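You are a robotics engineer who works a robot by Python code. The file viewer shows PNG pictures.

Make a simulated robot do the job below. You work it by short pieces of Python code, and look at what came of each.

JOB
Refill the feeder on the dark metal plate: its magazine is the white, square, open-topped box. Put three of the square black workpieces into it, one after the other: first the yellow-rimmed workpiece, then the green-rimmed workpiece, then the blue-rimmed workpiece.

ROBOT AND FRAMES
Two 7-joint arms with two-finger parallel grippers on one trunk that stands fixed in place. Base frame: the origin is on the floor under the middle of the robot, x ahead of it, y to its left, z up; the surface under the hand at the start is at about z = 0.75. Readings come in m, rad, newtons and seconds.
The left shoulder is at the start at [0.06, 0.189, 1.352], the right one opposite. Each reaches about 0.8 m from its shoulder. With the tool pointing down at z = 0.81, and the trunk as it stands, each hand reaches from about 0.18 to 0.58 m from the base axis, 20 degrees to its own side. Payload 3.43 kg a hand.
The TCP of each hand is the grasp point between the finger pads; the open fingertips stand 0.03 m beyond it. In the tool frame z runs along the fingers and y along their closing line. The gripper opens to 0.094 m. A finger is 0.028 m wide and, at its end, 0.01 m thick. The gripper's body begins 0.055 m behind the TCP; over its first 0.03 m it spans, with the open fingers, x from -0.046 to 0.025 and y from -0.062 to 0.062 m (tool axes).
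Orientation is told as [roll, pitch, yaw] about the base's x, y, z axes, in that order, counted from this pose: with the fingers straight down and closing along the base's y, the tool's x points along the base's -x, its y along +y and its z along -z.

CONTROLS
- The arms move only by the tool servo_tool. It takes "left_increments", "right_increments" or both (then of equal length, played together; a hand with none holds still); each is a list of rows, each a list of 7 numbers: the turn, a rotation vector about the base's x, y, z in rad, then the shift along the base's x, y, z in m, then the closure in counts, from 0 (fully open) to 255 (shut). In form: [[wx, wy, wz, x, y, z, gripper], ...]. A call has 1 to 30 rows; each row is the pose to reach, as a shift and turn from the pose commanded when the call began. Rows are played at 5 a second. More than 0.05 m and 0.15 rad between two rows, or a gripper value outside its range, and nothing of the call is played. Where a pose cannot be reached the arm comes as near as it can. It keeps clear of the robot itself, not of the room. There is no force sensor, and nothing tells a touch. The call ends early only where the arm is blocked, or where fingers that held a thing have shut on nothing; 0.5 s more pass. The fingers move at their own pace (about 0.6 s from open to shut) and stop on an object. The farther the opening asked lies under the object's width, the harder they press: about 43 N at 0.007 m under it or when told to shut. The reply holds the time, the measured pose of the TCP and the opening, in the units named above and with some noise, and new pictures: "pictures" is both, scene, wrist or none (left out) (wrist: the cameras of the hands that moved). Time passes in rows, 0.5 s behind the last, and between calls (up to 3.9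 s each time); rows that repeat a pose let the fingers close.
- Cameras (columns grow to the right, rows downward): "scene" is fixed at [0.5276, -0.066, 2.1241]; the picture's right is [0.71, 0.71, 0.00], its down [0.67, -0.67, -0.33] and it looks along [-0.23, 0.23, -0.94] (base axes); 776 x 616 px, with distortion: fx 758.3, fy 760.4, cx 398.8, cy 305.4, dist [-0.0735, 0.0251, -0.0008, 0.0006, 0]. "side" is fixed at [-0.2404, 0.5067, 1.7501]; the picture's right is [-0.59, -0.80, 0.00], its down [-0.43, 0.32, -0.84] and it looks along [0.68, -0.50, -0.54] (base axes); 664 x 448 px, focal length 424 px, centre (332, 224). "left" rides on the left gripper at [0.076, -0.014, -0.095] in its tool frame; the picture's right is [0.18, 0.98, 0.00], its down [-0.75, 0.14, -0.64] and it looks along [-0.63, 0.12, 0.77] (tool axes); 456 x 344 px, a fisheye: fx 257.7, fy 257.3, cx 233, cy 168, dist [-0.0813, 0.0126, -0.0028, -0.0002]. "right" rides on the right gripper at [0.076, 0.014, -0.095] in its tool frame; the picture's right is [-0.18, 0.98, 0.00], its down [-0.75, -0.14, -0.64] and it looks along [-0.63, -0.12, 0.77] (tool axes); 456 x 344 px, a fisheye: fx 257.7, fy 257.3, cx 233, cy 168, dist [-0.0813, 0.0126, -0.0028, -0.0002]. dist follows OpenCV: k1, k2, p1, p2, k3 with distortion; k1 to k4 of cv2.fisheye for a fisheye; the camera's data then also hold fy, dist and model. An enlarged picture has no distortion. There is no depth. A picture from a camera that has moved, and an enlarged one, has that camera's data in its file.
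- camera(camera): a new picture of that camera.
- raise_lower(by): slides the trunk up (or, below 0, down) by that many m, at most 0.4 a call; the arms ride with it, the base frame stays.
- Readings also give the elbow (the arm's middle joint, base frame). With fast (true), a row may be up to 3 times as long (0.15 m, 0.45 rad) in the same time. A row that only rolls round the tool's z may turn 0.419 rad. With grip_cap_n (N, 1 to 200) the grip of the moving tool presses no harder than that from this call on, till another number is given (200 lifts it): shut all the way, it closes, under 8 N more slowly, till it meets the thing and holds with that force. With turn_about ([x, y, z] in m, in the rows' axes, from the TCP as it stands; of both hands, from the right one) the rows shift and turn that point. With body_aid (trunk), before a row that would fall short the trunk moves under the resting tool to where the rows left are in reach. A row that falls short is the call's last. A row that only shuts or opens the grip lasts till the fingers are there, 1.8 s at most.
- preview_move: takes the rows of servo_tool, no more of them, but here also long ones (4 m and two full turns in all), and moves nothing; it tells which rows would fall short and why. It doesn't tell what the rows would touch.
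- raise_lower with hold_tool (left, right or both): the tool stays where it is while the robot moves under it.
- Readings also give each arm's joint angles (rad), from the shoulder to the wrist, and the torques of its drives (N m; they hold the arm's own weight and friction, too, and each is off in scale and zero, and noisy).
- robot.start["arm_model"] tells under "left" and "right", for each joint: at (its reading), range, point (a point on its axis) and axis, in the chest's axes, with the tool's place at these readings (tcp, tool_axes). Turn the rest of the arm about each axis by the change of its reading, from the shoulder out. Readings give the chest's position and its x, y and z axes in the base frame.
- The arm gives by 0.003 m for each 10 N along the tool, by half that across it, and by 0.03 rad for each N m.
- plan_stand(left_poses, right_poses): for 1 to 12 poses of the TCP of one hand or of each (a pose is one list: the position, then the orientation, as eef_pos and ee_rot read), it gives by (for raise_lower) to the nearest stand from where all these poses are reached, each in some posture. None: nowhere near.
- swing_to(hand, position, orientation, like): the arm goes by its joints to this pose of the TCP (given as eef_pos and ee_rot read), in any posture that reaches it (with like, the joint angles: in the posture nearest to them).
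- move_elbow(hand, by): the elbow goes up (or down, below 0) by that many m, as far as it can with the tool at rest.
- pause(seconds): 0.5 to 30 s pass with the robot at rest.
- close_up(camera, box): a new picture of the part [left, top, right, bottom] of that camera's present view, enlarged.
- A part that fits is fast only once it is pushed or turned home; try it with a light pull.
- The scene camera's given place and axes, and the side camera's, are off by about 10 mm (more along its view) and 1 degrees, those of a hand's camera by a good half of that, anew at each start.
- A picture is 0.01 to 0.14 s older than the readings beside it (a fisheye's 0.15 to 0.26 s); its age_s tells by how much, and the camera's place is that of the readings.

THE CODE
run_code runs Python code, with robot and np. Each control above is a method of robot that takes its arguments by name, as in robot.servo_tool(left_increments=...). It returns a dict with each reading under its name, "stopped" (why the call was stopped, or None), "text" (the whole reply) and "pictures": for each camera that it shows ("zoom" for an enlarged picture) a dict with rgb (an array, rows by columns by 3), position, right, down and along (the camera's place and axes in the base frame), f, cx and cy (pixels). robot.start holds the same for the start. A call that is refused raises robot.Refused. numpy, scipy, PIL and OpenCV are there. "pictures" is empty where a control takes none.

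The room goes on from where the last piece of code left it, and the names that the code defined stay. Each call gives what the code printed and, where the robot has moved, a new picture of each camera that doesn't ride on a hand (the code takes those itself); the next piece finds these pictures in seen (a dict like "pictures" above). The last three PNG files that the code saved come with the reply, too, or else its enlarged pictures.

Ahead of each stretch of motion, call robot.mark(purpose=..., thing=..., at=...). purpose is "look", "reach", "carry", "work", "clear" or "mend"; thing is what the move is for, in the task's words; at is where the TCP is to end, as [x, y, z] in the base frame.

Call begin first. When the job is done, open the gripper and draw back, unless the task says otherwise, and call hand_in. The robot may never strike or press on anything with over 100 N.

Request:
begin()

```text
The code runs in /workdir/runs/start0.
time: 0.0
left_eef_pos: [0.394, 0.1884, 1.316]
left_ee_rot: [-0.001, -0.002, 0.001]
left_grip_width: 0.094
left_joint angles: [0.0, 0.208, -0.019, 2.03, 0.0, 0.922, 0.0]
left_joint torques: [0.94, -8.22, -7.88, -4.73, -0.03, 0.03, -0.19]
left_elbow: [0.1552, 0.1876, 1.6559]
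right_eef_pos: [0.2994, -0.1893, 1.3076]
right_ee_rot: [0.001, 0.001, 0.0]
right_grip_width: 0.094
right_joint angles: [0.0, -0.152, 0.164, 2.285, 0.0, 0.845, 0.0]
right_joint torques: [-0.62, -4.44, -5.15, -4.13, -0.03, 0.05, 0.03]
right_elbow: [0.0744, -0.1885, 1.6663]
trunk travel left (down, up): [-0.924, 0.066]
chest position: [0.001, -0.0007, 1.3504]
chest axes: [[1.0, 0.0, -0.0008], [0.0, 1.0, 0.0], [0.0008, 0.0, 1.0]]
at 0 s; pictures: scene, side
```

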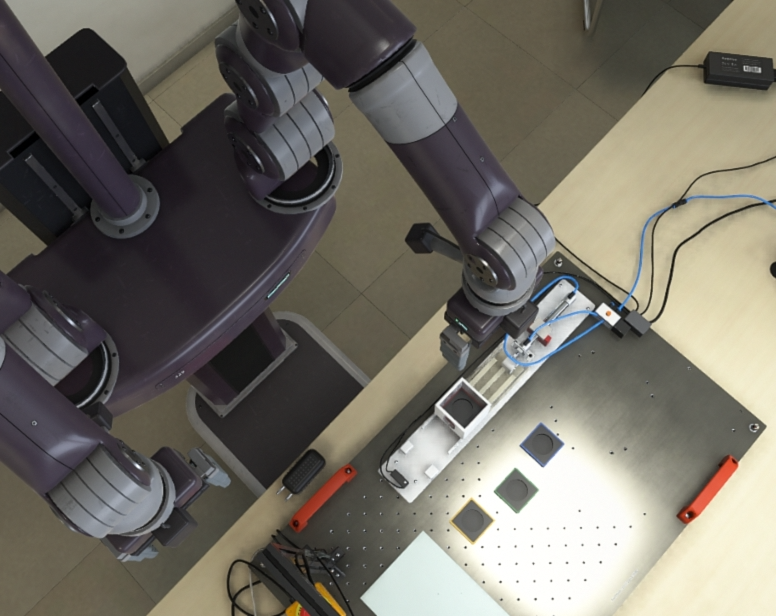

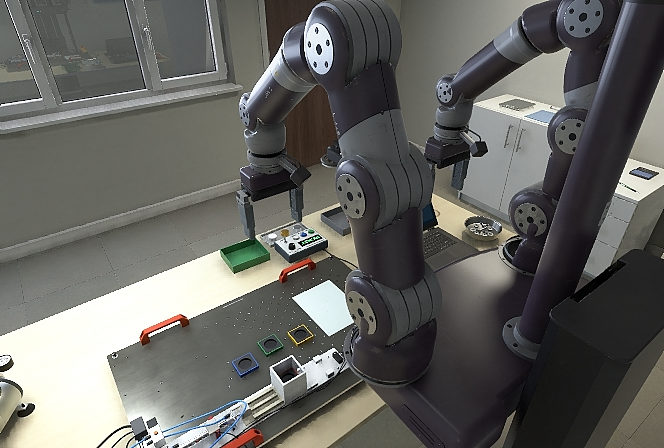

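```python
from PIL import Image
import cv2
print(robot.start.keys())
for k,v in robot.start['pictures'].items():
    print(k, {a:b for a,b in v.items() if a!='rgb'})
print(robot.start['arm_model'])
z1=robot.close_up(camera='scene', box=[420,360,580,555])
z2=robot.close_up(camera='side', box=[215,310,345,415])
for z in (z1,z2):
    print(z['text'])
    p=z['pictures']['zoom']
    print({a:b for a,b in p.items() if a!='rgb'}, p['rgb'].shape)
```

```text
dict_keys(['stopped', 'text', 'time', 'left_eef_pos', 'left_ee_rot', 'left_grip_width', 'left_joint angles', 'left_joint torques', 'left_elbow', 'right_eef_pos', 'right_ee_rot', 'right_grip_width', 'right_joint angles', 'right_joint torques', 'right_elbow', 'trunk travel left (down, up)', 'chest position', 'chest axes', 'pictures', 'arm_model'])
scene {'position': array([ 0.5276, -0.066 ,  2.1241]), 'right': array([0.7065, 0.7077, 0.    ]), 'down': array([ 0.6687, -0.6676, -0.3275]), 'along': array([-0.2317,  0.2313, -0.9449]), 'f': 758.3, 'cx': 398.8, 'cy': 305.4, 'fy': 760.4, 'dist': array([-0.0735,  0.0251, -0.0008,  0.0006,  0.    ]), 'model': 'radial', 'age_s': 0.087}
right {'position': array([ 0.2216, -0.1748,  1.4029]), 'right': array([1.838e-01, 9.830e-01, 1.000e-04]), 'down': array([ 0.7544, -0.1411,  0.6412]), 'along': array([ 0.6303, -0.1179, -0.7674]), 'f': 257.7, 'cx': 233.0, 'cy': 168.0, 'fy': 257.3, 'dist': array([-0.0813,  0.0126, -0.0028, -0.0002]), 'model': 'fisheye', 'age_s': 0.255}
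left {'position': array([0.3197, 0.1754, 1.4098]), 'right': array([-0.1845,  0.9829, -0.    ]), 'down': array([0.7525, 0.1412, 0.6433]), 'along': array([ 0.6323,  0.1186, -0.7656]), 'f': 257.7, 'cx': 233.0, 'cy': 168.0, 'fy': 257.3, 'dist': array([-0.0813,  0.0126, -0.0028, -0.0002]), 'model': 'fisheye', 'age_s': 0.22}
side {'position': array([-0.2404,  0.5067,  1.7501]), 'right': array([-0.5948, -0.8039,  0.    ]), 'down': array([-0.4333,  0.3206, -0.8423]), 'along': array([ 0.6771, -0.501 , -0.539 ]), 'f': 423.6, 'cx': 332.0, 'cy': 224.0, 'age_s': 0.089}
{'left': {'at': [0.0, 0.20804, -0.0192, 2.02929, 0.00017, 0.92223, 0.0], 'range': [[-2.25147, 2.25147], [-0.31416, 2.70526], [-0.45379, 1.65806], [0.03491, 2.56563], [-2.86234, 2.86234], [-2.00713, 0.95993], [-3.00197, 3.00197]], 'point': [[0.059, 0.1888, -0.0996], [0.0589, 0.1888, 0.0004], [0.0916, 0.1888, 0.1558], [0.1554, 0.1888, 0.3053], [0.2453, 0.1888, 0.2808], [0.3921, 0.1888, 0.17], [0.3923, 0.1888, 0.1]], 'axis': [[-0.0008, 0.0, 1.0], [0.0, 1.0, 0.0], [0.0, 1.0, 0.0], [0.0, 1.0, 0.0], [-0.7981, 0.0, 0.6025], [-0.0001, 1.0, -0.0001], [-0.002, 0.0001, 1.0]], 'slides': [False, False, False, False, False, False, False], 'tcp': [0.3925, 0.1888, -0.035], 'tool_axes': [[-1.0, -0.0002, -0.002], [-0.0002, 1.0, -0.0001], [0.002, -0.0001, -1.0]]}, 'right': {'at': [0.0, -0.15167, 0.16371, 2.28429, -0.00017, 0.84526, 0.00017], 'range': [[-2.25147, 2.25147], [-0.31416, 2.70526], [-0.45379, 1.65806], [0.03491, 2.56563], [-2.86234, 2.86234], [-2.00713, 0.95993], [-3.00197, 3.00197]], 'point': [[0.059, -0.1888, -0.0996], [0.0589, -0.1888, 0.0004], [0.0348, -0.1888, 0.1574], [0.0713, -0.1888, 0.3157], [0.1591, -0.1888, 0.2843], [0.2968, -0.1888, 0.1624], [0.2968, -0.1888, 0.0924]], 'axis': [[0.0008, 0.0, -1.0], [0.0, 1.0, 0.0],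 [0.0, 1.0, 0.0], [0.0, 1.0, 0.0], [0.7488, 0.0, -0.6628], [-0.0001, 1.0, -0.0001], [0.0008, -0.0001, -1.0]], 'slides': [False, False, False, False, False, False, False], 'tcp': [0.2969, -0.1888, -0.0426], 'tool_axes': [[-1.0, 0.0, -0.0008], [0.0, 1.0, -0.0001], [0.0008, -0.0001, -1.0]]}}
3.12 times; it has an f, cx and cy of its own
{'position': array([ 0.5276, -0.066 ,  2.1241]), 'right': array([0.7065, 0.7077, 0.    ]), 'down': array([ 0.6687, -0.6676, -0.3275]), 'along': array([-0.2317,  0.2313, -0.9449]), 'f': 2363.0, 'cx': 69.2, 'cy': -169.8, 'age_s': 0.087} (616, 776, 3)
4.27 times; it has an f, cx and cy of its own
{'position': array([-0.2404,  0.5067,  1.7501]), 'right': array([-0.5948, -0.8039,  0.    ]), 'down': array([-0.4333,  0.3206, -0.8423]), 'along': array([ 0.6771, -0.501 , -0.539 ]), 'f': 1807.5, 'cx': 553.9, 'cy': -366.9, 'age_s': 0.089} (448, 664, 3)
at 0 s; pictures: 002_zoom.png, 003_zoom.png
```

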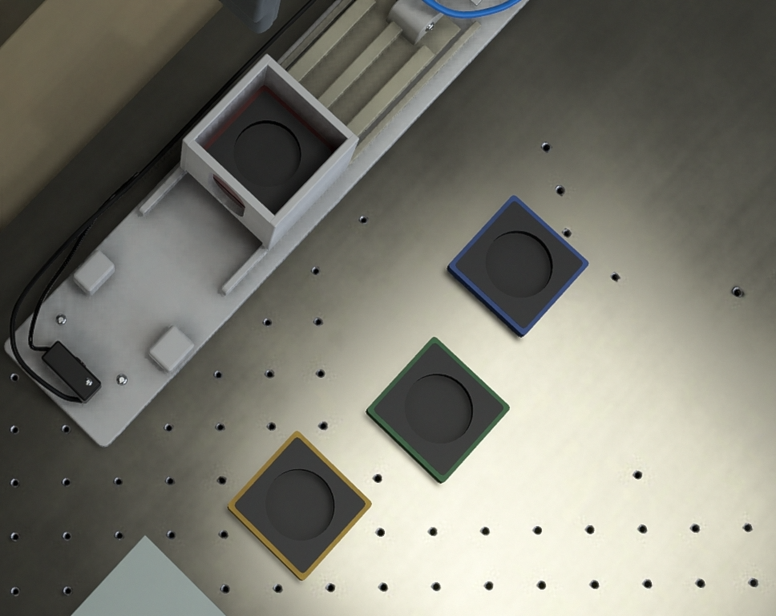

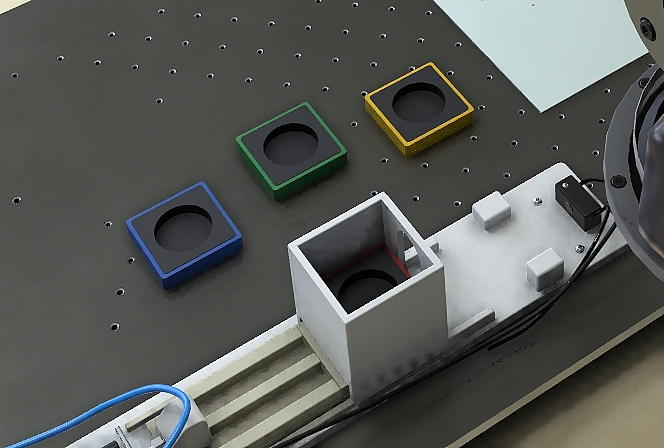

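```python
Z={}
def zoom(name,cam,box):
    r=robot.close_up(camera=cam, box=box); p=r['pictures']['zoom']; Z[name]=p
    Image.fromarray(p['rgb']).save(name+'.png'); print(name,r['text'],p['f'],p['cx'],p['cy']); return p
Z['s0']=z1['pictures']['zoom']; Z['d0']=z2['pictures']['zoom']
zoom('s_mag','scene',[425,372,500,445])
zoom('d_mag','side',[255,345,325,410])
r=robot.camera(camera='left'); Z['L0']=r['pictures']['left']; Image.fromarray(Z['L0']['rgb']).resize((912,688),Image.LANCZOS).save('L0.png')
```

```text
s_mag 8.40 times; it has an f, cx and cy of its own 6369.1 -149.0 -558.5
d_mag 6.89 times; it has an f, cx and cy of its own 2919.8 621.5 -834.0
at 0 s; pictures: s_mag.png, d_mag.png, L0.png
```

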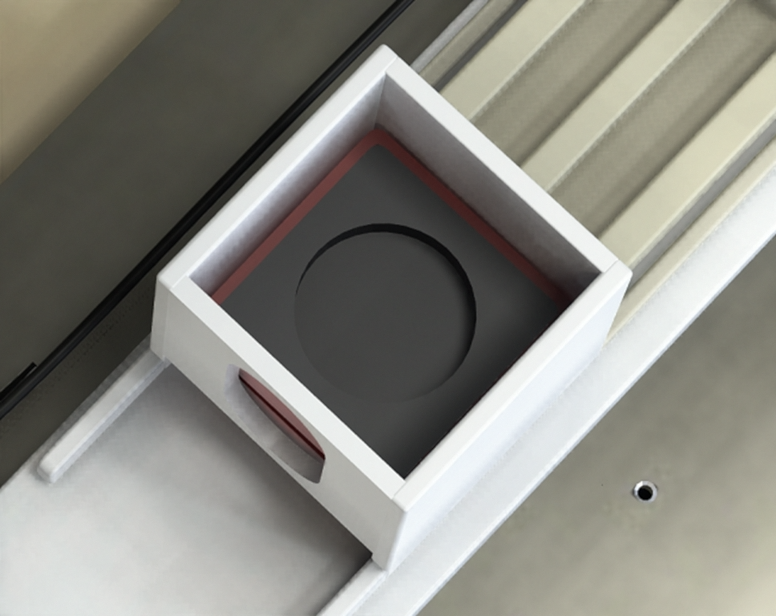

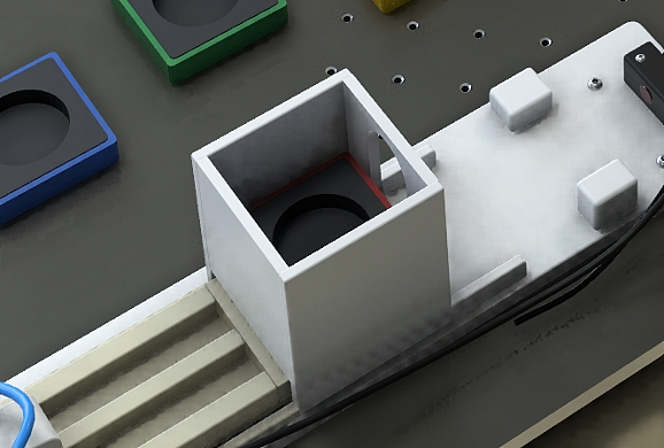

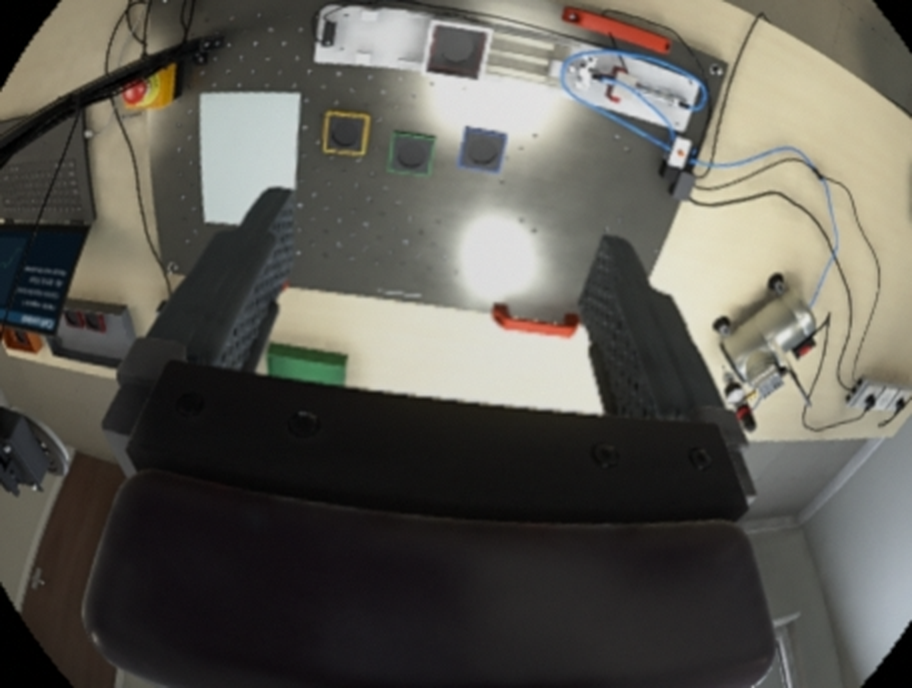

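```python
zoom('L_all','left',[150,0,270,100])
r=robot.camera(camera='right'); Z['R0']=r['pictures']['right']; Image.fromarray(Z['R0']['rgb']).resize((912,688),Image.LANCZOS).save('R0.png')
print({a:b for a,b in Z['L_all'].items() if a!='rgb'})
```

```text
L_all 2.95 times; it has an f, cx and cy of its own 759.9 320.0 656.4
{'position': array([0.3197, 0.1754, 1.4098]), 'right': array([-0.1845,  0.9829, -0.    ]), 'down': array([0.7525, 0.1412, 0.6433]), 'along': array([ 0.6323,  0.1186, -0.7656]), 'f': 759.9, 'cx': 320.0, 'cy': 656.4, 'age_s': 0.22}
at 0 s; pictures: L_all.png, R0.png
```

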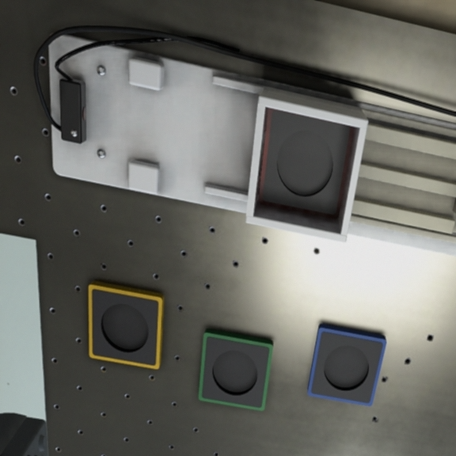

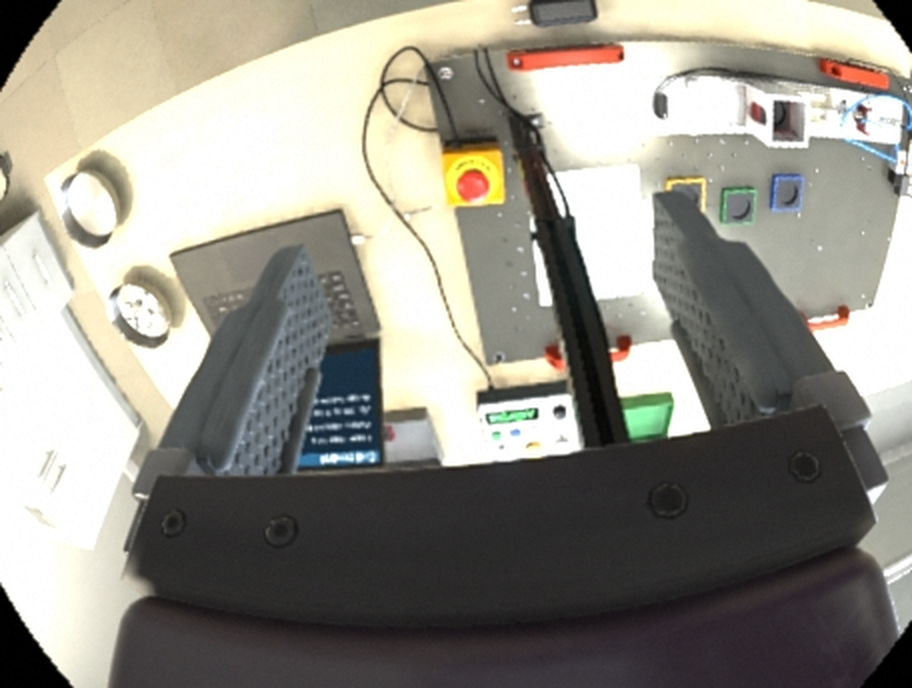

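```python
zoom('R_all','right',[325,35,415,120])
def ray(p,u,v):
    if p.get('model')=='fisheye':
        K=np.array([[p['f'],0,p['cx']],[0,p['fy'],p['cy']],[0,0,1]])
        x,y=cv2.fisheye.undistortPoints(np.array([[[u,v]]],float),K,np.array(p['dist']))[0,0]
    elif p.get('model')=='radial':
        K=np.array([[p['f'],0,p['cx']],[0,p['fy'],p['cy']],[0,0,1]])
        x,y=cv2.undistortPoints(np.array([[[u,v]]],float),K,np.array(p['dist']))[0,0]
    else:
        x=(u-p['cx'])/p['f']; y=(v-p['cy'])/p['f']
    d=x*np.array(p['right'])+y*np.array(p['down'])+np.array(p['along'])
    return np.array(p['position']), d/np.linalg.norm(d)
def tri(obs):
    A=np.zeros((3,3));b=np.zeros(3); rs=[]
    for n,u,v in obs:
        o,d=ray(Z[n],u,v); M=np.eye(3)-np.outer(d,d); A+=M;b+=M@o; rs.append((o,M))
    X=np.linalg.solve(A,b)
    return X,[round(np.linalg.norm(M@(X-o))*1000,1) for o,M in rs]
def onz(n,u,v,z):
    o,d=ray(Z[n] if isinstance(n,str) else n,u,v); return o+d*(z-o[2])/d[2]
np.set_printoptions(precision=4,suppress=True)
# corners: (-x,-y),(-x,+y),(+x,+y),(+x,-y)
C={'mag':{'s_mag':[(157,277),(385,44),(632,272),(404,511)],'d_mag':[(443,188),(286,281),(191,154),(346,68)],'L_all':[(260,88),(368,108),(346,237),(247,222)]},
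'yel':{'s0':[(227,506),(297,430),(372,504),(301,581)],'d0':[(475,109),(407,144),(364,95),(431,61)],'L_all':[(89,284),(164,293),(160,369),(88,360)]},
'grn':{'s0':[(366,411),(435,336),(510,407),(441,483)],'d0':[(348,151),(276,187),(235,137),(307,101)],'L_all':[(203,332),(273,341),(264,410),(198,401)]},
'blu':{'s0':[(448,266),(514,195),(589,263),(522,336)],'d0':[(242,236),(163,277),(125,221),(203,181)],'L_all':[(319,325),(386,337),(373,406),(307,395)]}}
for k,v in C.items():
    P=[]
    for i in range(4):
        X,r=tri([(n,*v[n][i]) for n in v]); P.append(X); print(k,X,r)
    P=np.array(P); print(' c',P.mean(0),'sides',np.linalg.norm(P-np.roll(P,1,0),axis=1))
```

```text
R_all 2.50 times; it has an f, cx and cy of its own 643.3 -246.9 549.3
mag [0.3691 0.1501 0.8527] [np.float64(21.0), np.float64(10.2), np.float64(12.4)]
mag [0.3682 0.2165 0.853 ] [np.float64(22.0), np.float64(9.1), np.float64(14.4)]
mag [0.4373 0.2172 0.8515] [np.float64(21.2), np.float64(10.0), np.float64(13.3)]
mag [0.4385 0.1504 0.8514] [np.float64(20.3), np.float64(11.5), np.float64(10.7)]
 c [0.4033 0.1836 0.8522] sides [0.0694 0.0664 0.0691 0.0668]
yel [0.5186 0.0319 0.7772] [np.float64(23.7), np.float64(14.2), np.float64(11.8)]
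yel [0.5168 0.0889 0.7792] [np.float64(24.2), np.float64(13.6), np.float64(14.4)]
yel [0.5748 0.0887 0.7776] [np.float64(23.1), np.float64(14.1), np.float64(12.4)]
yel [0.5758 0.0314 0.7776] [np.float64(22.8), np.float64(14.1), np.float64(10.4)]
 c [0.5465 0.0602 0.7779] sides [0.0572 0.057  0.0581 0.0573]
grn [0.5389 0.1227 0.7766] [np.float64(23.4), np.float64(13.1), np.float64(12.6)]
grn [0.5371 0.1792 0.7797] [np.float64(24.5), np.float64(12.8), np.float64(15.1)]
grn [0.5945 0.18   0.7773] [np.float64(23.4), np.float64(12.9), np.float64(13.5)]
grn [0.5953 0.1231 0.7768] [np.float64(22.8), np.float64(13.5), np.float64(11.7)]
 c [0.5664 0.1512 0.7776] sides [0.0564 0.0566 0.0575 0.0569]
blu [0.5177 0.2144 0.7763] [np.float64(23.2), np.float64(11.6), np.float64(14.1)]
blu [0.5175 0.2703 0.7774] [np.float64(23.4), np.float64(10.8), np.float64(15.3)]
blu [0.5742 0.2717 0.7762] [np.float64(22.6), np.float64(12.2), np.float64(13.6)]
blu [0.5744 0.2144 0.7759] [np.float64(22.6), np.float64(12.2), np.float64(12.8)]
 c [0.5459 0.2427 0.7764] sides [0.0568 0.0559 0.0568 0.0572]
at 0 s; pictures: R_all.png
```

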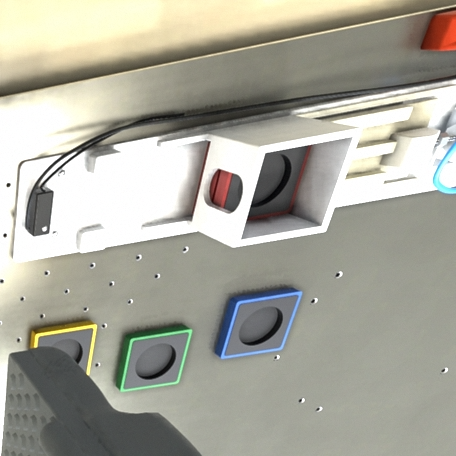

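```python
zoom('s_post','scene',[190,440,420,616])
zoom('L_post','left',[0,0,140,130])
zoom('d_post','side',[270,130,480,340])
ps=[[0.5465,0.06,0.80,0,0,0],[0.5664,0.151,0.80,0,0,0],[0.546,0.243,0.80,0,0,0],[0.403,0.184,0.88,0,0,0],[0.403,0.184,0.95,0,0,0],[0.56,0.15,0.93,0,0,0]]
r=robot.plan_stand(left_poses=ps); print(r)
```

```text
s_post 3.31 times; it has an f, cx and cy of its own 2513.3 705.0 -438.2
L_post 0.89 times; it has an f, cx and cy of its own 229.6 492.1 492.1
d_post 2.13 times; it has an f, cx and cy of its own 903.7 240.3 200.5
{'stopped': None, 'text': 'by: -0.2', 'by': -0.2, 'pictures': {}}
at 0 s; pictures: scene, side, s_post.png, L_post.png, d_post.png
```

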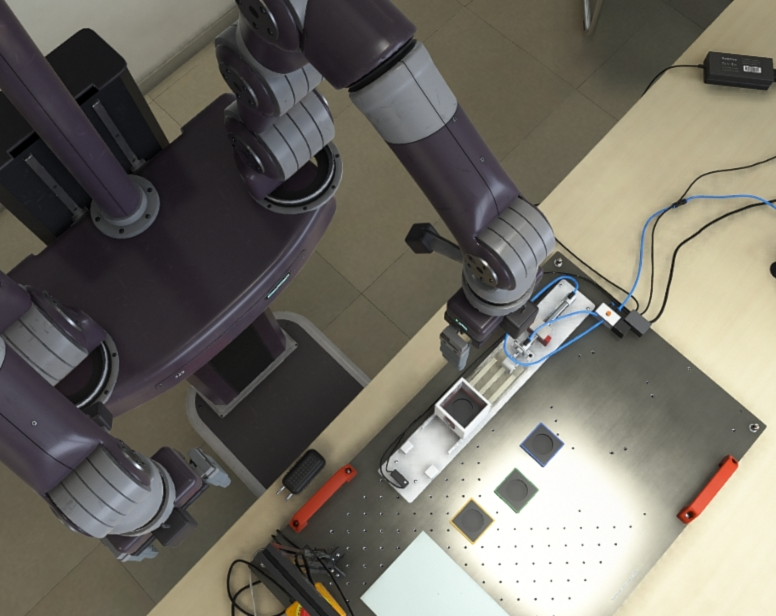

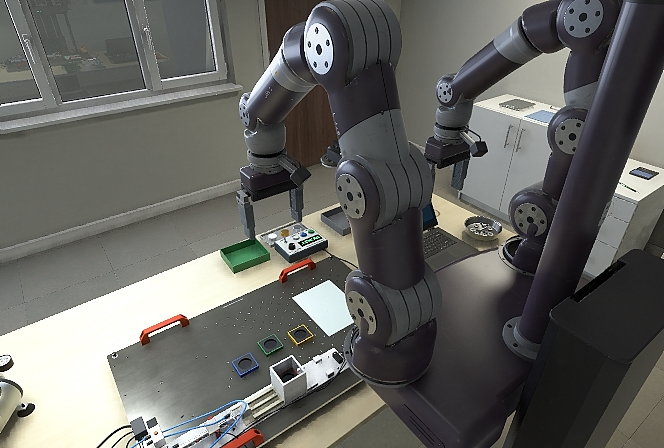

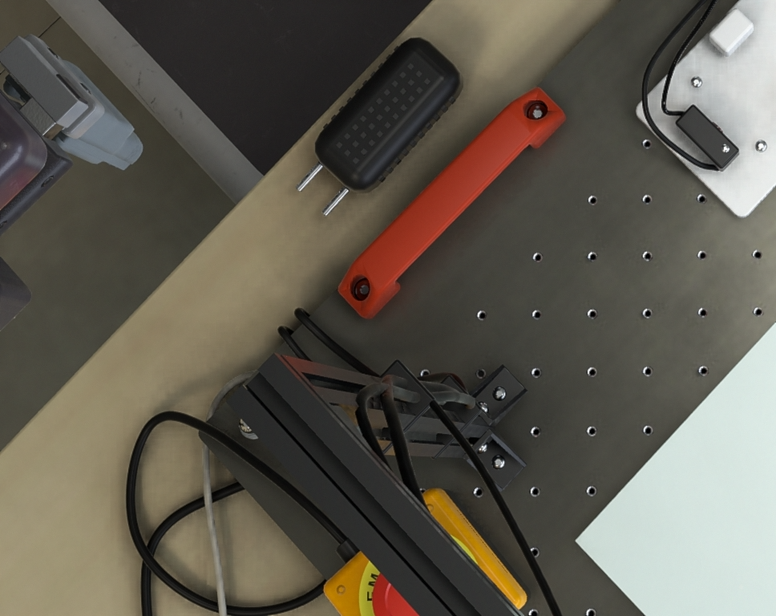

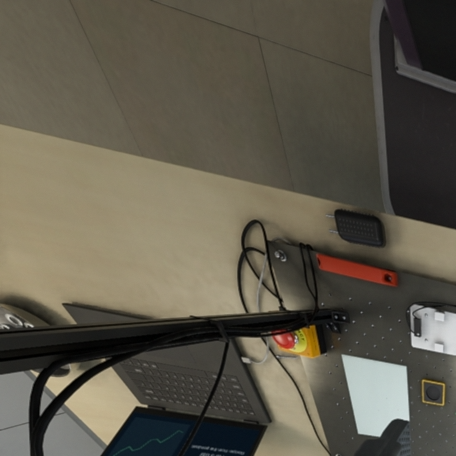

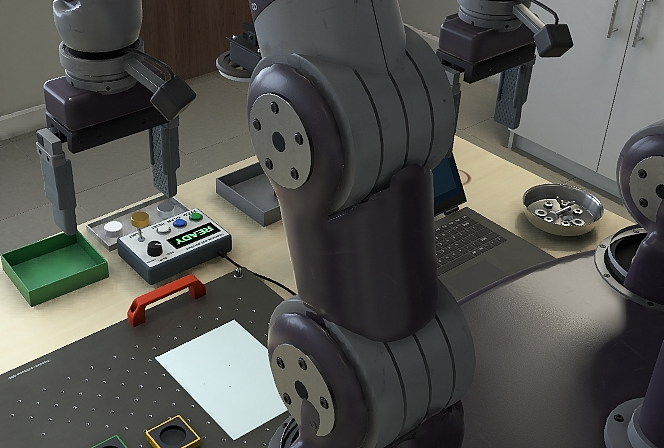

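```python
print('post base', tri([('s_post',480,425),('L_post',328,321),('R0',262,62)]))
for z in (1.1,1.2,1.3,1.35,1.4): print(z,onz('s_post',277,354,z),onz('s_post',245,385,z))
print(onz('R0',258,58,0.76),onz('R0',267,60,0.76), onz('s_post',500,394,0.765),onz('s_post',498,461,0.765))
print('table edge',onz('L_post',400,215,0.75),onz('L_post',200,168,0.75))
# chest front edge
for z in (1.15,1.2,1.25): print(onz(robot.start['pictures']['scene'],250,320,z))
```

```text
post base (array([ 0.4229, -0.1467,  0.7978]), [np.float64(23.0), np.float64(15.3), np.float64(21.3)])
1.1 [ 0.3896 -0.1634  1.1   ] [ 0.3894 -0.1798  1.1   ]
1.2 [ 0.4031 -0.1539  1.2   ] [ 0.4029 -0.1687  1.2   ]
1.3 [ 0.4166 -0.1443  1.3   ] [ 0.4164 -0.1576  1.3   ]
1.35 [ 0.4233 -0.1396  1.35  ] [ 0.4231 -0.152   1.35  ]
1.4 [ 0.43   -0.1348  1.4   ] [ 0.4299 -0.1464  1.4   ]
[ 0.4017 -0.1437  0.76  ] [ 0.4105 -0.1215  0.76  ] [ 0.44   -0.1273  0.765 ] [ 0.4628 -0.1503  0.765 ]
table edge [ 0.2333 -0.0155  0.75  ] [ 0.2427 -0.3494  0.75  ]
[0.1611 0.015  1.15  ]
[0.1799 0.0108 1.2   ]
[0.1987 0.0067 1.25  ]
at 0 s; pictures: none, as the robot has not moved
```

```python
robot.mark(purpose='reach',thing='yellow-rimmed workpiece',at=[0.546,0.06,0.80])
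r=robot.raise_lower(by=-0.2); print(r['text']); last=r
r=robot.camera(camera='left'); Z['L1']=r['pictures']['left']; Image.fromarray(Z['L1']['rgb']).resize((912,688),Image.LANCZOS).save('L1.png')
print(r['text'])
print({a:b for a,b in Z['L1'].items() if a!='rgb'})
```

```text
time: 3.0
left_eef_pos: [0.3951, 0.1891, 1.1164]
left_ee_rot: [-0.001, -0.002, 0.001]
left_grip_width: 0.094
left_joint angles: [-0.002, 0.209, -0.024, 2.03, 0.0, 0.925, 0.002]
left_joint torques: [0.93, -7.97, -7.64, -4.62, -0.02, -0.04, -0.14]
left_elbow: [0.1554, 0.1909, 1.4572]
right_eef_pos: [0.3001, -0.189, 1.1075]
right_ee_rot: [0.001, 0.002, 0.0]
right_grip_width: 0.094
right_joint angles: [0.0, -0.157, 0.173, 2.279, 0.0, 0.848, 0.0]
right_joint torques: [-0.56, -4.06, -5.02, -3.89, -0.04, -0.02, 0.01]
right_elbow: [0.0747, -0.1904, 1.4668]
trunk travel left (down, up): [-0.724, 0.266]
chest position: [0.0008, 0.0014, 1.1515]
chest axes: [[1.0, 0.0, -0.0008], [0.0, 1.0, 0.0], [0.0008, 0.0, 1.0]]
taken
{'position': array([0.3201, 0.1745, 1.2114]), 'right': array([-0.1828,  0.9832,  0.0003]), 'down': array([0.7534, 0.1399, 0.6424]), 'along': array([ 0.6316,  0.1177, -0.7663]), 'f': 257.7, 'cx': 233.0, 'cy': 168.0, 'fy': 257.3, 'dist': array([-0.0813,  0.0126, -0.0028, -0.0002]), 'model': 'fisheye', 'age_s': 0.22}
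at 3 s; pictures: scene, side, L1.png
```

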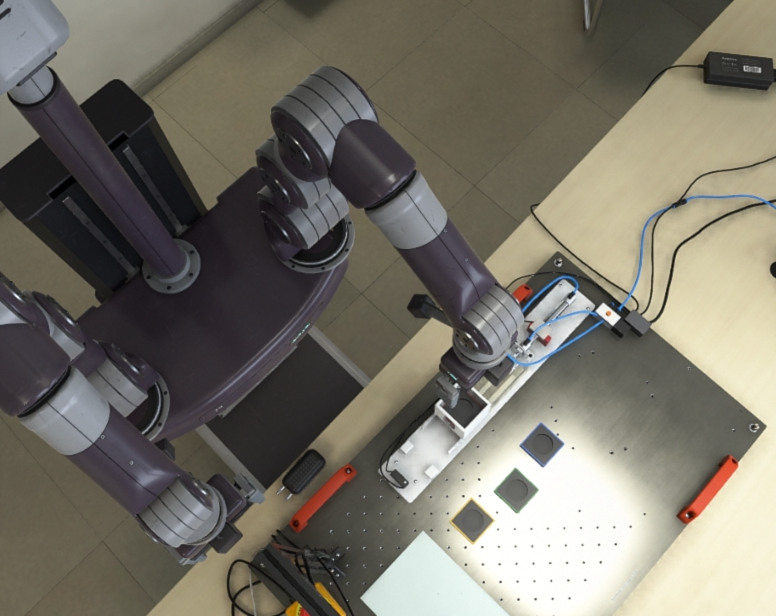

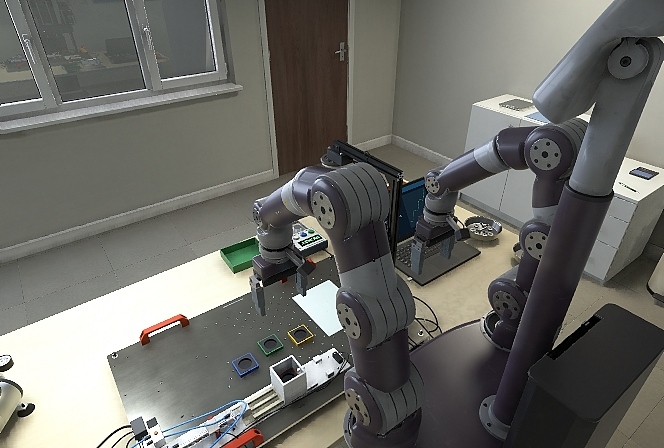

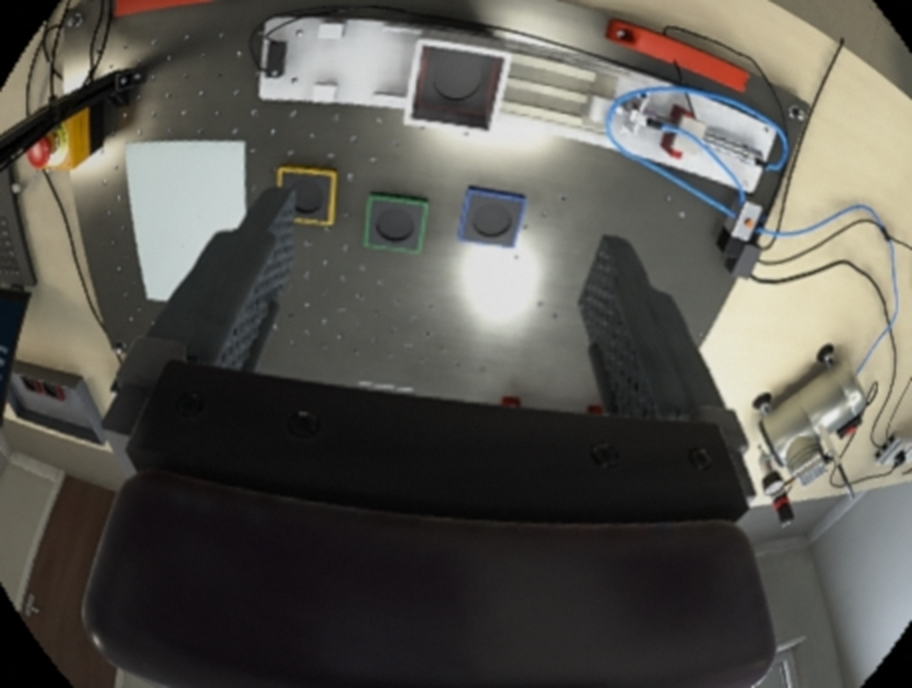

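```python
zoom('L1_mag','left',[195,10,265,75])
zoom('L1_pcs','left',[130,65,275,140])
zoom('L1_fin','left',[90,70,350,230])
for n in ('L1_mag','L1_pcs','L1_fin'):
    print(Z[n]['position'],Z[n]['right'],Z[n]['along'],Z[n]['rgb'].shape)
    Image.fromarray(Z[n]['rgb']).resize((912,912),Image.BICUBIC).save(n+'.png')
```

```text
L1_mag 4.91 times; it has an f, cx and cy of its own 1264.3 245.9 939.9
L1_pcs 2.76 times; it has an f, cx and cy of its own 711.2 329.9 432.1
L1_fin 1.44 times; it has an f, cx and cy of its own 371.1 257.0 262.9
[0.3201 0.1745 1.2114] [-0.1828  0.9832  0.0003] [ 0.6316  0.1177 -0.7663] (456, 456, 3)
[0.3201 0.1745 1.2114] [-0.1828  0.9832  0.0003] [ 0.6316  0.1177 -0.7663] (456, 456, 3)
[0.3201 0.1745 1.2114] [-0.1828  0.9832  0.0003] [ 0.6316  0.1177 -0.7663] (456, 456, 3)
at 3 s; pictures: L1_mag.png, L1_pcs.png, L1_fin.png
```

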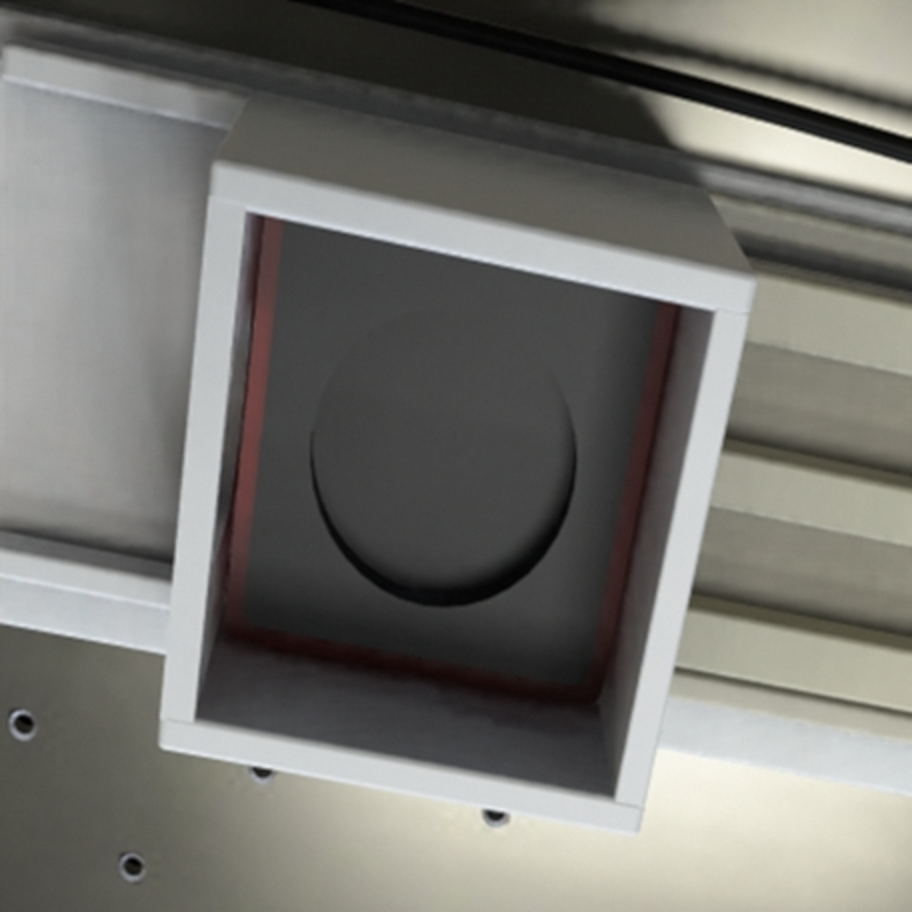

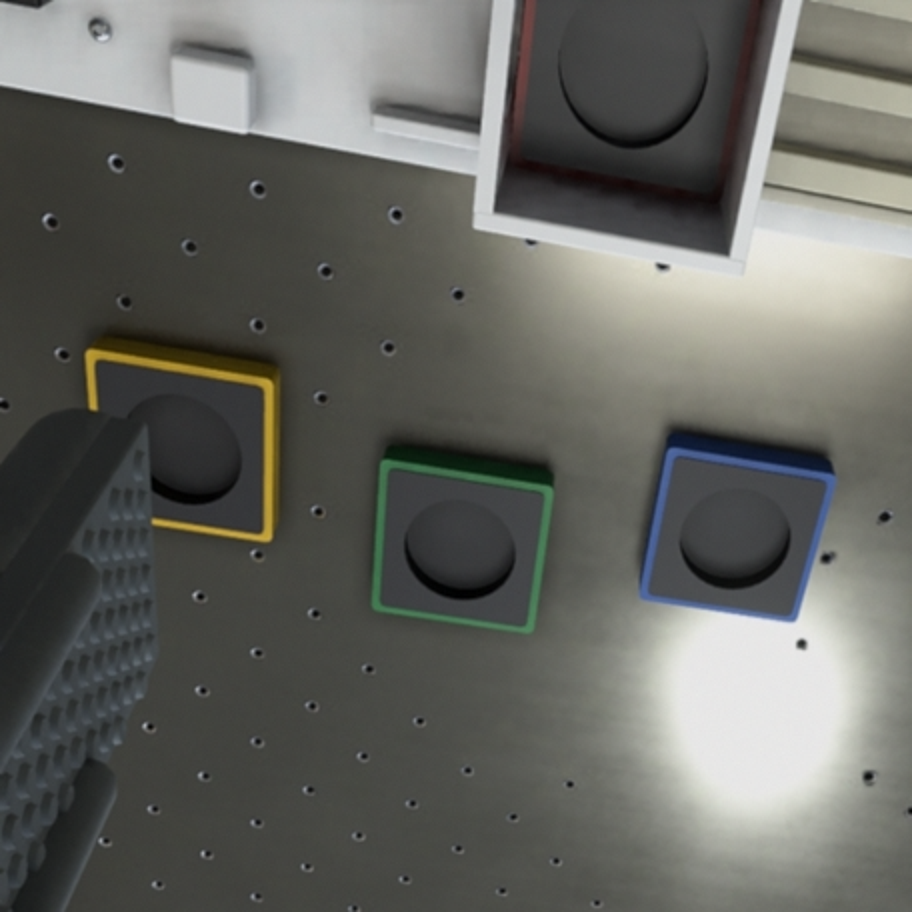

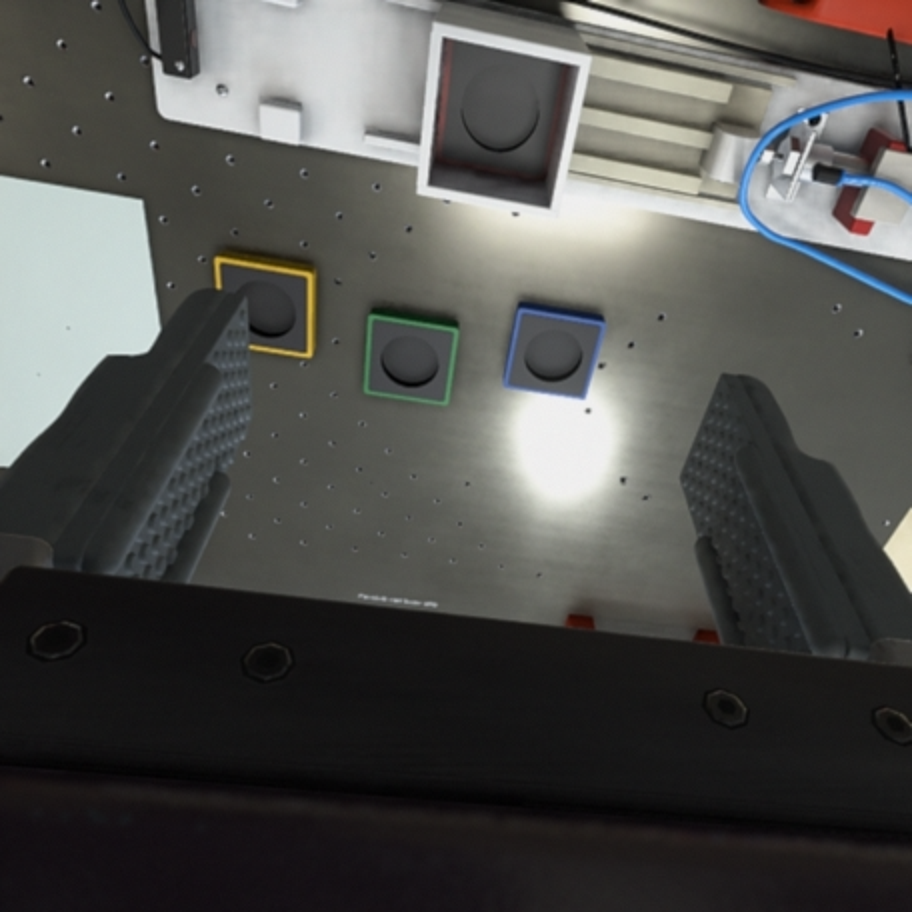

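```python
from scipy.spatial.transform import Rotation as Rot
from scipy.optimize import least_squares
from scipy.ndimage import map_coordinates, gaussian_filter
R0=np.diag([-1.,1,-1])
def camR(p):
    M=np.array([p['right'],p['down'],p['along']]).T
    U,S,V=np.linalg.svd(M); return U@V
# nominal left camera in tool frame
for rr,p in ((robot.start,Z['L0']),(last,Z['L1'])):
    Rt=Rot.from_euler('xyz',rr['left_ee_rot']).as_matrix()@R0
    print(rr['left_eef_pos'],rr['left_ee_rot'],Rt.T@(p['position']-np.array(rr['left_eef_pos']))); print(Rt.T@camR(p))
Rt=Rot.from_euler('xyz',last['left_ee_rot']).as_matrix()@R0
for (u,v) in [(247,298),(251,422),(724,375),(681,480)]:
    o,d=ray(Z['L1_fin'],u/2,v/2); o=Rt.T@(o-np.array(last['left_eef_pos'])); d=Rt.T@d
    print(o+d*(0.03-o[2])/d[2])
for i in range(3):
    r=robot.camera(camera='left'); print(r.keys(), r['pictures']['left']['position'])
r=robot.preview_move(left_increments=[[0,0,0,0.15,-0.12,-0.25,60]]); print(r)
```

```text
[0.394, 0.1884, 1.316] [-0.001, -0.002, 0.001] [ 0.0741 -0.013  -0.0939]
[[ 0.1835 -0.7539 -0.6309]
 [ 0.983   0.1398  0.1188]
 [-0.0013 -0.6419  0.7668]]
[0.3951, 0.1891, 1.1164] [-0.001, -0.002, 0.001] [ 0.0748 -0.0146 -0.0951]
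[[ 0.1818 -0.7549 -0.6302]
 [ 0.9833  0.1385  0.1178]
 [-0.0017 -0.6411  0.7675]]
[ 0.0147 -0.0507  0.03  ]
[-0.0111 -0.0511  0.03  ]
[0.0155 0.0367 0.03  ]
[-0.0094  0.0367  0.03  ]
dict_keys(['stopped', 'text', 'taken', 'pictures']) [0.3201 0.1745 1.2114]
dict_keys(['stopped', 'text', 'taken', 'pictures']) [0.3201 0.1745 1.2114]
dict_keys(['stopped', 'text', 'taken', 'pictures']) [0.3201 0.1745 1.2114]
{'stopped': None, 'text': 'every row is in reach', 'every row is in reach': '', 'pictures': {}}
at 3 s; pictures: scene, side
```

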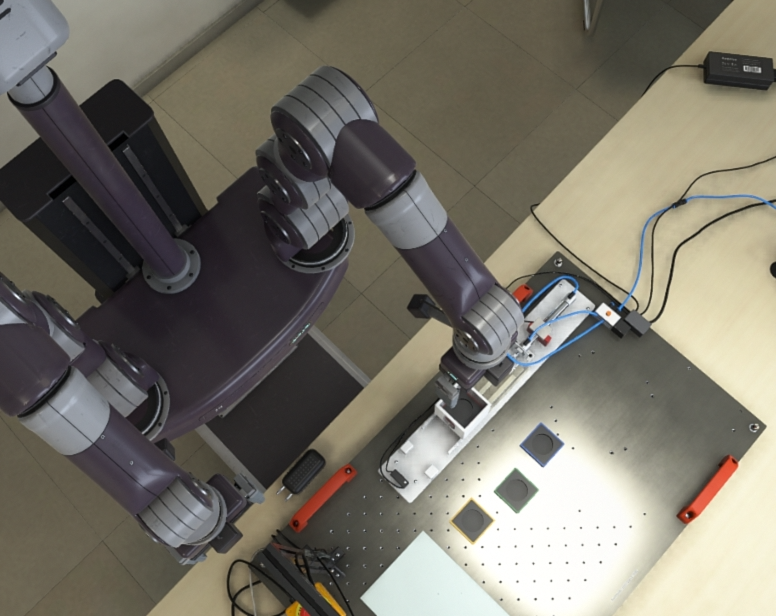

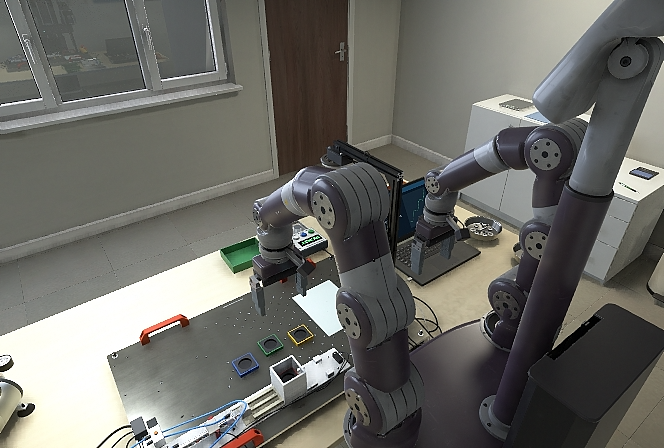

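```python
CAMOF=lambda n: {'s':'scene','d':'side','L':'left','R':'right'}[n[0]]
# nominal mount
a=np.array([-0.6305,0.1183,0.7671]);rt=np.array([0.1844,0.9829,0.0]);a/=np.linalg.norm(a);rt-=a*(a@rt);rt/=np.linalg.norm(rt)
RM=np.array([rt,np.cross(a,rt),a]).T; TM=np.array([0.076,-0.014,-0.095])
PTS=[] # (view, object, corner idx, u, v, sigma px)
for k,v in C.items():
    for n in v:
        for i in range(4): PTS.append((n,k,i,*v[n][i],2.0))
def add(n,k,pts,sc=1,sg=1.5):
    for i,q in enumerate(pts):
        if q is not None: PTS.append((n,k,i,q[0]/sc,q[1]/sc,sg))
add('L1_mag','mag',[(213,160),(757,278),(640,834),(159,748)],2)
add('L1_mag','magi',[(246,211),(715,311),(615,799),(196,720)],2)
add('s_mag','magi',[(188,277),(387,74),(603,273),(405,480)])
add('d_mag','magi',[(427,186),(289,266),(208,156),(344,81)])
add('L1_pcs','yel',[(85,347),(276,378),(273,543),None],2)
add('L1_pcs','grn',[(381,458),(554,485),(533,634),(371,610)],2)
add('L1_pcs','blu',[(668,446),(836,475),(796,622),(640,598)],2)
add('R_all','grn',[(128,336),(193,328),(180,384),(118,392)])
add('R_all','blu',[(234,301),(303,289),(282,348),(218,360)])
add('R_all','yel',[(32,331),(97,323),None,None])
SG=np.array([[-1,-1],[-1,1],[1,1],[1,-1]])
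PAR={'scene':np.zeros(6),'side':np.zeros(6),'left':np.zeros(6),'right':np.zeros(6),
 'mag':np.array([0.403,0.184,0.]),'yel':np.array([0.546,0.06,0.]),'grn':np.array([0.566,0.151,0.]),'blu':np.array([0.546,0.243,0.]),
 'dim':np.array([0.056,0.068,0.058,0.777,0.852]),'fin':np.array([0.014,0.047,0.03])}
def corner(P,k,i,dz=0):
    w,wo,wi,zp,zm=P['dim']
    if k=='mag': c=P['mag'];s=wo;z=zm
    elif k=='magi': c=P['mag'];s=wi;z=zm
    else: c=P[k];s=w;z=zp
    cs,sn=np.cos(c[2]),np.sin(c[2]); q=SG[i]*s/2
    return np.array([c[0]+cs*q[0]-sn*q[1],c[1]+sn*q[0]+cs*q[1],z+dz])
def stn(n): return 'st_'+str(np.round(Z[n]['position'],4))
def campose(P,n):
    p=Z[n]
    if '_R' not in p: p['_R']=camR(p); p['_st']=stn(n)
    Rc=p['_R']; e=P[CAMOF(n)]
    o=p['position']+Rc@e[3:]; Rr=Rc@Rot.from_rotvec(e[:3]).as_matrix()
    if p['_st'] in P:
        s=P[p['_st']]; o=o+s[3:]; Rr=Rot.from_rotvec(s[:3]).as_matrix()@Rr
    return o,Rr
def proj(P,n,X):
    o,Rr=campose(P,n); q=(np.asarray(X)-o)@Rr; p=Z[n]
    return np.stack([p['f']*q[...,0]/q[...,2]+p['cx'],p['f']*q[...,1]/q[...,2]+p['cy']],-1)
def projtool(P,n,X):
    e=P['left']; o=TM+RM@e[3:]; Rr=RM@Rot.from_rotvec(e[:3]).as_matrix(); q=(np.asarray(X)-o)@Rr; p=Z[n]
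    return np.stack([p['f']*q[...,0]/q[...,2]+p['cx'],p['f']*q[...,1]/q[...,2]+p['cy']],-1)
FIN=[((1,-1),(247,298)),((-1,-1),(251,422)),((1,1),(724,375)),((-1,1),(681,480))]
def pack(P): return np.concatenate([P[k] for k in P])
def unpack(x,P):
    Q={};i=0
    for k in P: Q[k]=x[i:i+len(P[k])]; i+=len(P[k])
    return Q
def priors(P):
    r=[]
    for c in ('scene','side'): r+=list(P[c]/np.array([.017,.017,.017,.01,.01,.02]))
    for c in ('left','right'): r+=list(P[c]/np.array([.01,.01,.01,.006,.006,.012]))
    for k in P:
        if k.startswith('st_'): r+=list(P[k]/np.array([.0015]*3+[.0007]*3))
    r+=list((P['fin']-[0.014,0.047,0.03])/np.array([.001,.0007,.0015]))
    for (sx,sy),uv in FIN:
        r+=list((projtool(P,'L1_fin',P['fin']*[sx,sy,1])-np.array(uv)/2)/1.5)
    return r
def res(x):
    P=unpack(x,PAR); r=priors(P)
    for n,k,i,u,v,s in PTS: r+=list((proj(P,n,corner(P,k,i))-[u,v])/s)
    return np.array(r)
def solve(f):
    global PAR
    s=least_squares(f,pack(PAR),x_scale=0.01,loss='soft_l1',f_scale=2); PAR=unpack(s.x,PAR)
    sd=unpack(np.sqrt(np.diag(np.linalg.pinv(s.jac.T@s.jac))),PAR)
    print('cost',s.cost,len(s.fun))
    for k in PAR: print(k,PAR[k],'+-',sd[k])
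    return s
for n in ('L_all','L1_mag'): PAR[stn(n)]=np.zeros(6)
s=solve(res)
```

```text
cost 43.24939783290674 217
scene [ 0.0085 -0.0111  0.0177 -0.0038 -0.0036 -0.0012] +- [0.0067 0.0063 0.0053 0.0076 0.0085 0.0099]
side [-0.0046 -0.0099  0.0014 -0.001   0.0014 -0.0068] +- [0.0055 0.0053 0.0054 0.0053 0.0066 0.009 ]
left [-0.01    0.0051  0.0138  0.0048  0.0038 -0.0075] +- [0.0047 0.005  0.0043 0.0009 0.0013 0.0026]
right [ 0.002  -0.0031 -0.0129 -0.002   0.0005  0.0127] +- [0.0072 0.0074 0.0066 0.0046 0.0047 0.0071]
mag [ 0.3958  0.1915 -0.0018] +- [0.0022 0.0015 0.0054]
yel [ 0.5371  0.0678 -0.004 ] +- [0.0034 0.0022 0.0097]
grn [0.5577 0.159  0.0008] +- [0.0035 0.002  0.0091]
blu [0.5377 0.2503 0.0027] +- [0.0033 0.0022 0.0089]
dim [0.057  0.0679 0.0591 0.7805 0.8536] +- [0.0006 0.0007 0.0006 0.0058 0.0051]
fin [0.0137 0.047  0.0301] +- [0.0004 0.0007 0.0015]
st_[0.3197 0.1754 1.4098] [ 0.0001 -0.0007 -0.0008  0.0005 -0.     -0.0001] +- [0.0013 0.0014 0.0015 0.0007 0.0007 0.0007]
st_[0.3201 0.1745 1.2114] [ 0.0001  0.0005  0.0007 -0.0005  0.      0.0001] +- [0.0014 0.0014 0.0015 0.0007 0.0007 0.0007]
at 3 s; pictures: none, as the robot has not moved
```

```python
CMD=np.array([0.3950,0.1888,1.1163]); CROT=np.zeros(3); GRIP=0.
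LOG=[]
def ease(t): return t*t*(3-2*t)
def play(pts,rots,grips,**kw):
    global CMD,CROT,GRIP,last
    rows=[]
    for p,w,g in zip(pts,rots,grips):
        dw=(Rot.from_rotvec(w)*Rot.from_rotvec(CROT).inv()).as_rotvec()
        rows.append([float(v) for v in (*dw,*(np.array(p)-CMD),g)])
    r=robot.servo_tool(left_increments=rows,**kw)
    CMD=np.array(pts[-1],float);CROT=np.array(rots[-1],float);GRIP=float(grips[-1]); last=r
    LOG.append((CMD.copy(),CROT.copy(),r))
    print('stopped',r['stopped'],'cmd',CMD,CROT,'\n pos',r['left_eef_pos'],'rot',r['left_ee_rot'],'grip',r['left_grip_width'],'\n q',r['left_joint angles'],'tau',r['left_joint torques'],'chest',r['chest position'])
    return r
def bez(ctrl,t):
    c=np.array(ctrl,float)
    while len(c)>1: c=c[:-1]*(1-t)+c[1:]*t
    return c[0]
def path(ctrl,n):
    T=np.linspace(0,1,400); Q=np.array([bez([CMD]+list(ctrl),t) for t in T]); L=np.r_[0,np.cumsum(np.linalg.norm(np.diff(Q,axis=0),axis=1))]
    if L[-1]<1e-9: return [Q[-1]]*n
    return [bez([CMD]+list(ctrl),np.interp(ease((i+1)/n)*L[-1],L,T)) for i in range(n)]
def go(ctrl,n,rot=None,grip=None,**kw):
    rot=CROT if rot is None else np.array(rot,float); grip=GRIP if grip is None else grip
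    pts=path(ctrl,n); s=[ease((i+1)/n) for i in range(n)]
    return play(pts,[CROT+(rot-CROT)*a for a in s],[GRIP+(grip-GRIP)*a for a in s],**kw)
def zl(name,box):
    p=zoom(name,'left',box); Image.fromarray(p['rgb']).resize((p['rgb'].shape[1]*2,p['rgb'].shape[0]*2),Image.BICUBIC).save(name+'.png'); return p
def toolpose(n):
    Rt=camR(Z[n])@RM.T; return Z[n]['position']-Rt@TM, Rot.from_matrix(Rt@R0).as_euler('xyz')
robot.mark(purpose='reach',thing='yellow-rimmed workpiece',at=[0.537,0.068,0.803])
go([[0.52,0.08,0.98],[0.537,0.068,0.85]],12,grip=40)
zl('L2_yel',[150,30,320,170]); zl('L2_all',[130,0,456,200]); print(toolpose('L2_yel'))
```

```text
stopped None cmd [0.537 0.068 0.85 ] [0. 0. 0.] 
 pos [0.5369, 0.067, 0.8507] rot [-0.002, -0.003, 0.003] grip 0.0788 
 q [-0.248, 1.093, 0.086, 1.326, 0.005, 0.632, 0.248] tau [0.78, -15.54, -10.17, -3.57, -0.02, 0.02, -0.16] chest [0.0014, -0.0009, 1.1517]
L2_yel 2.22 times; it has an f, cx and cy of its own 571.7 221.7 411.3
L2_all 0.66 times; it has an f, cx and cy of its own 169.7 91.8 363.8
(array([0.5382, 0.0687, 0.8509]), array([-0.0044, -0.0027,  0.0051]))
at 7 s; pictures: scene, side, L2_yel.png, L2_all.png
```

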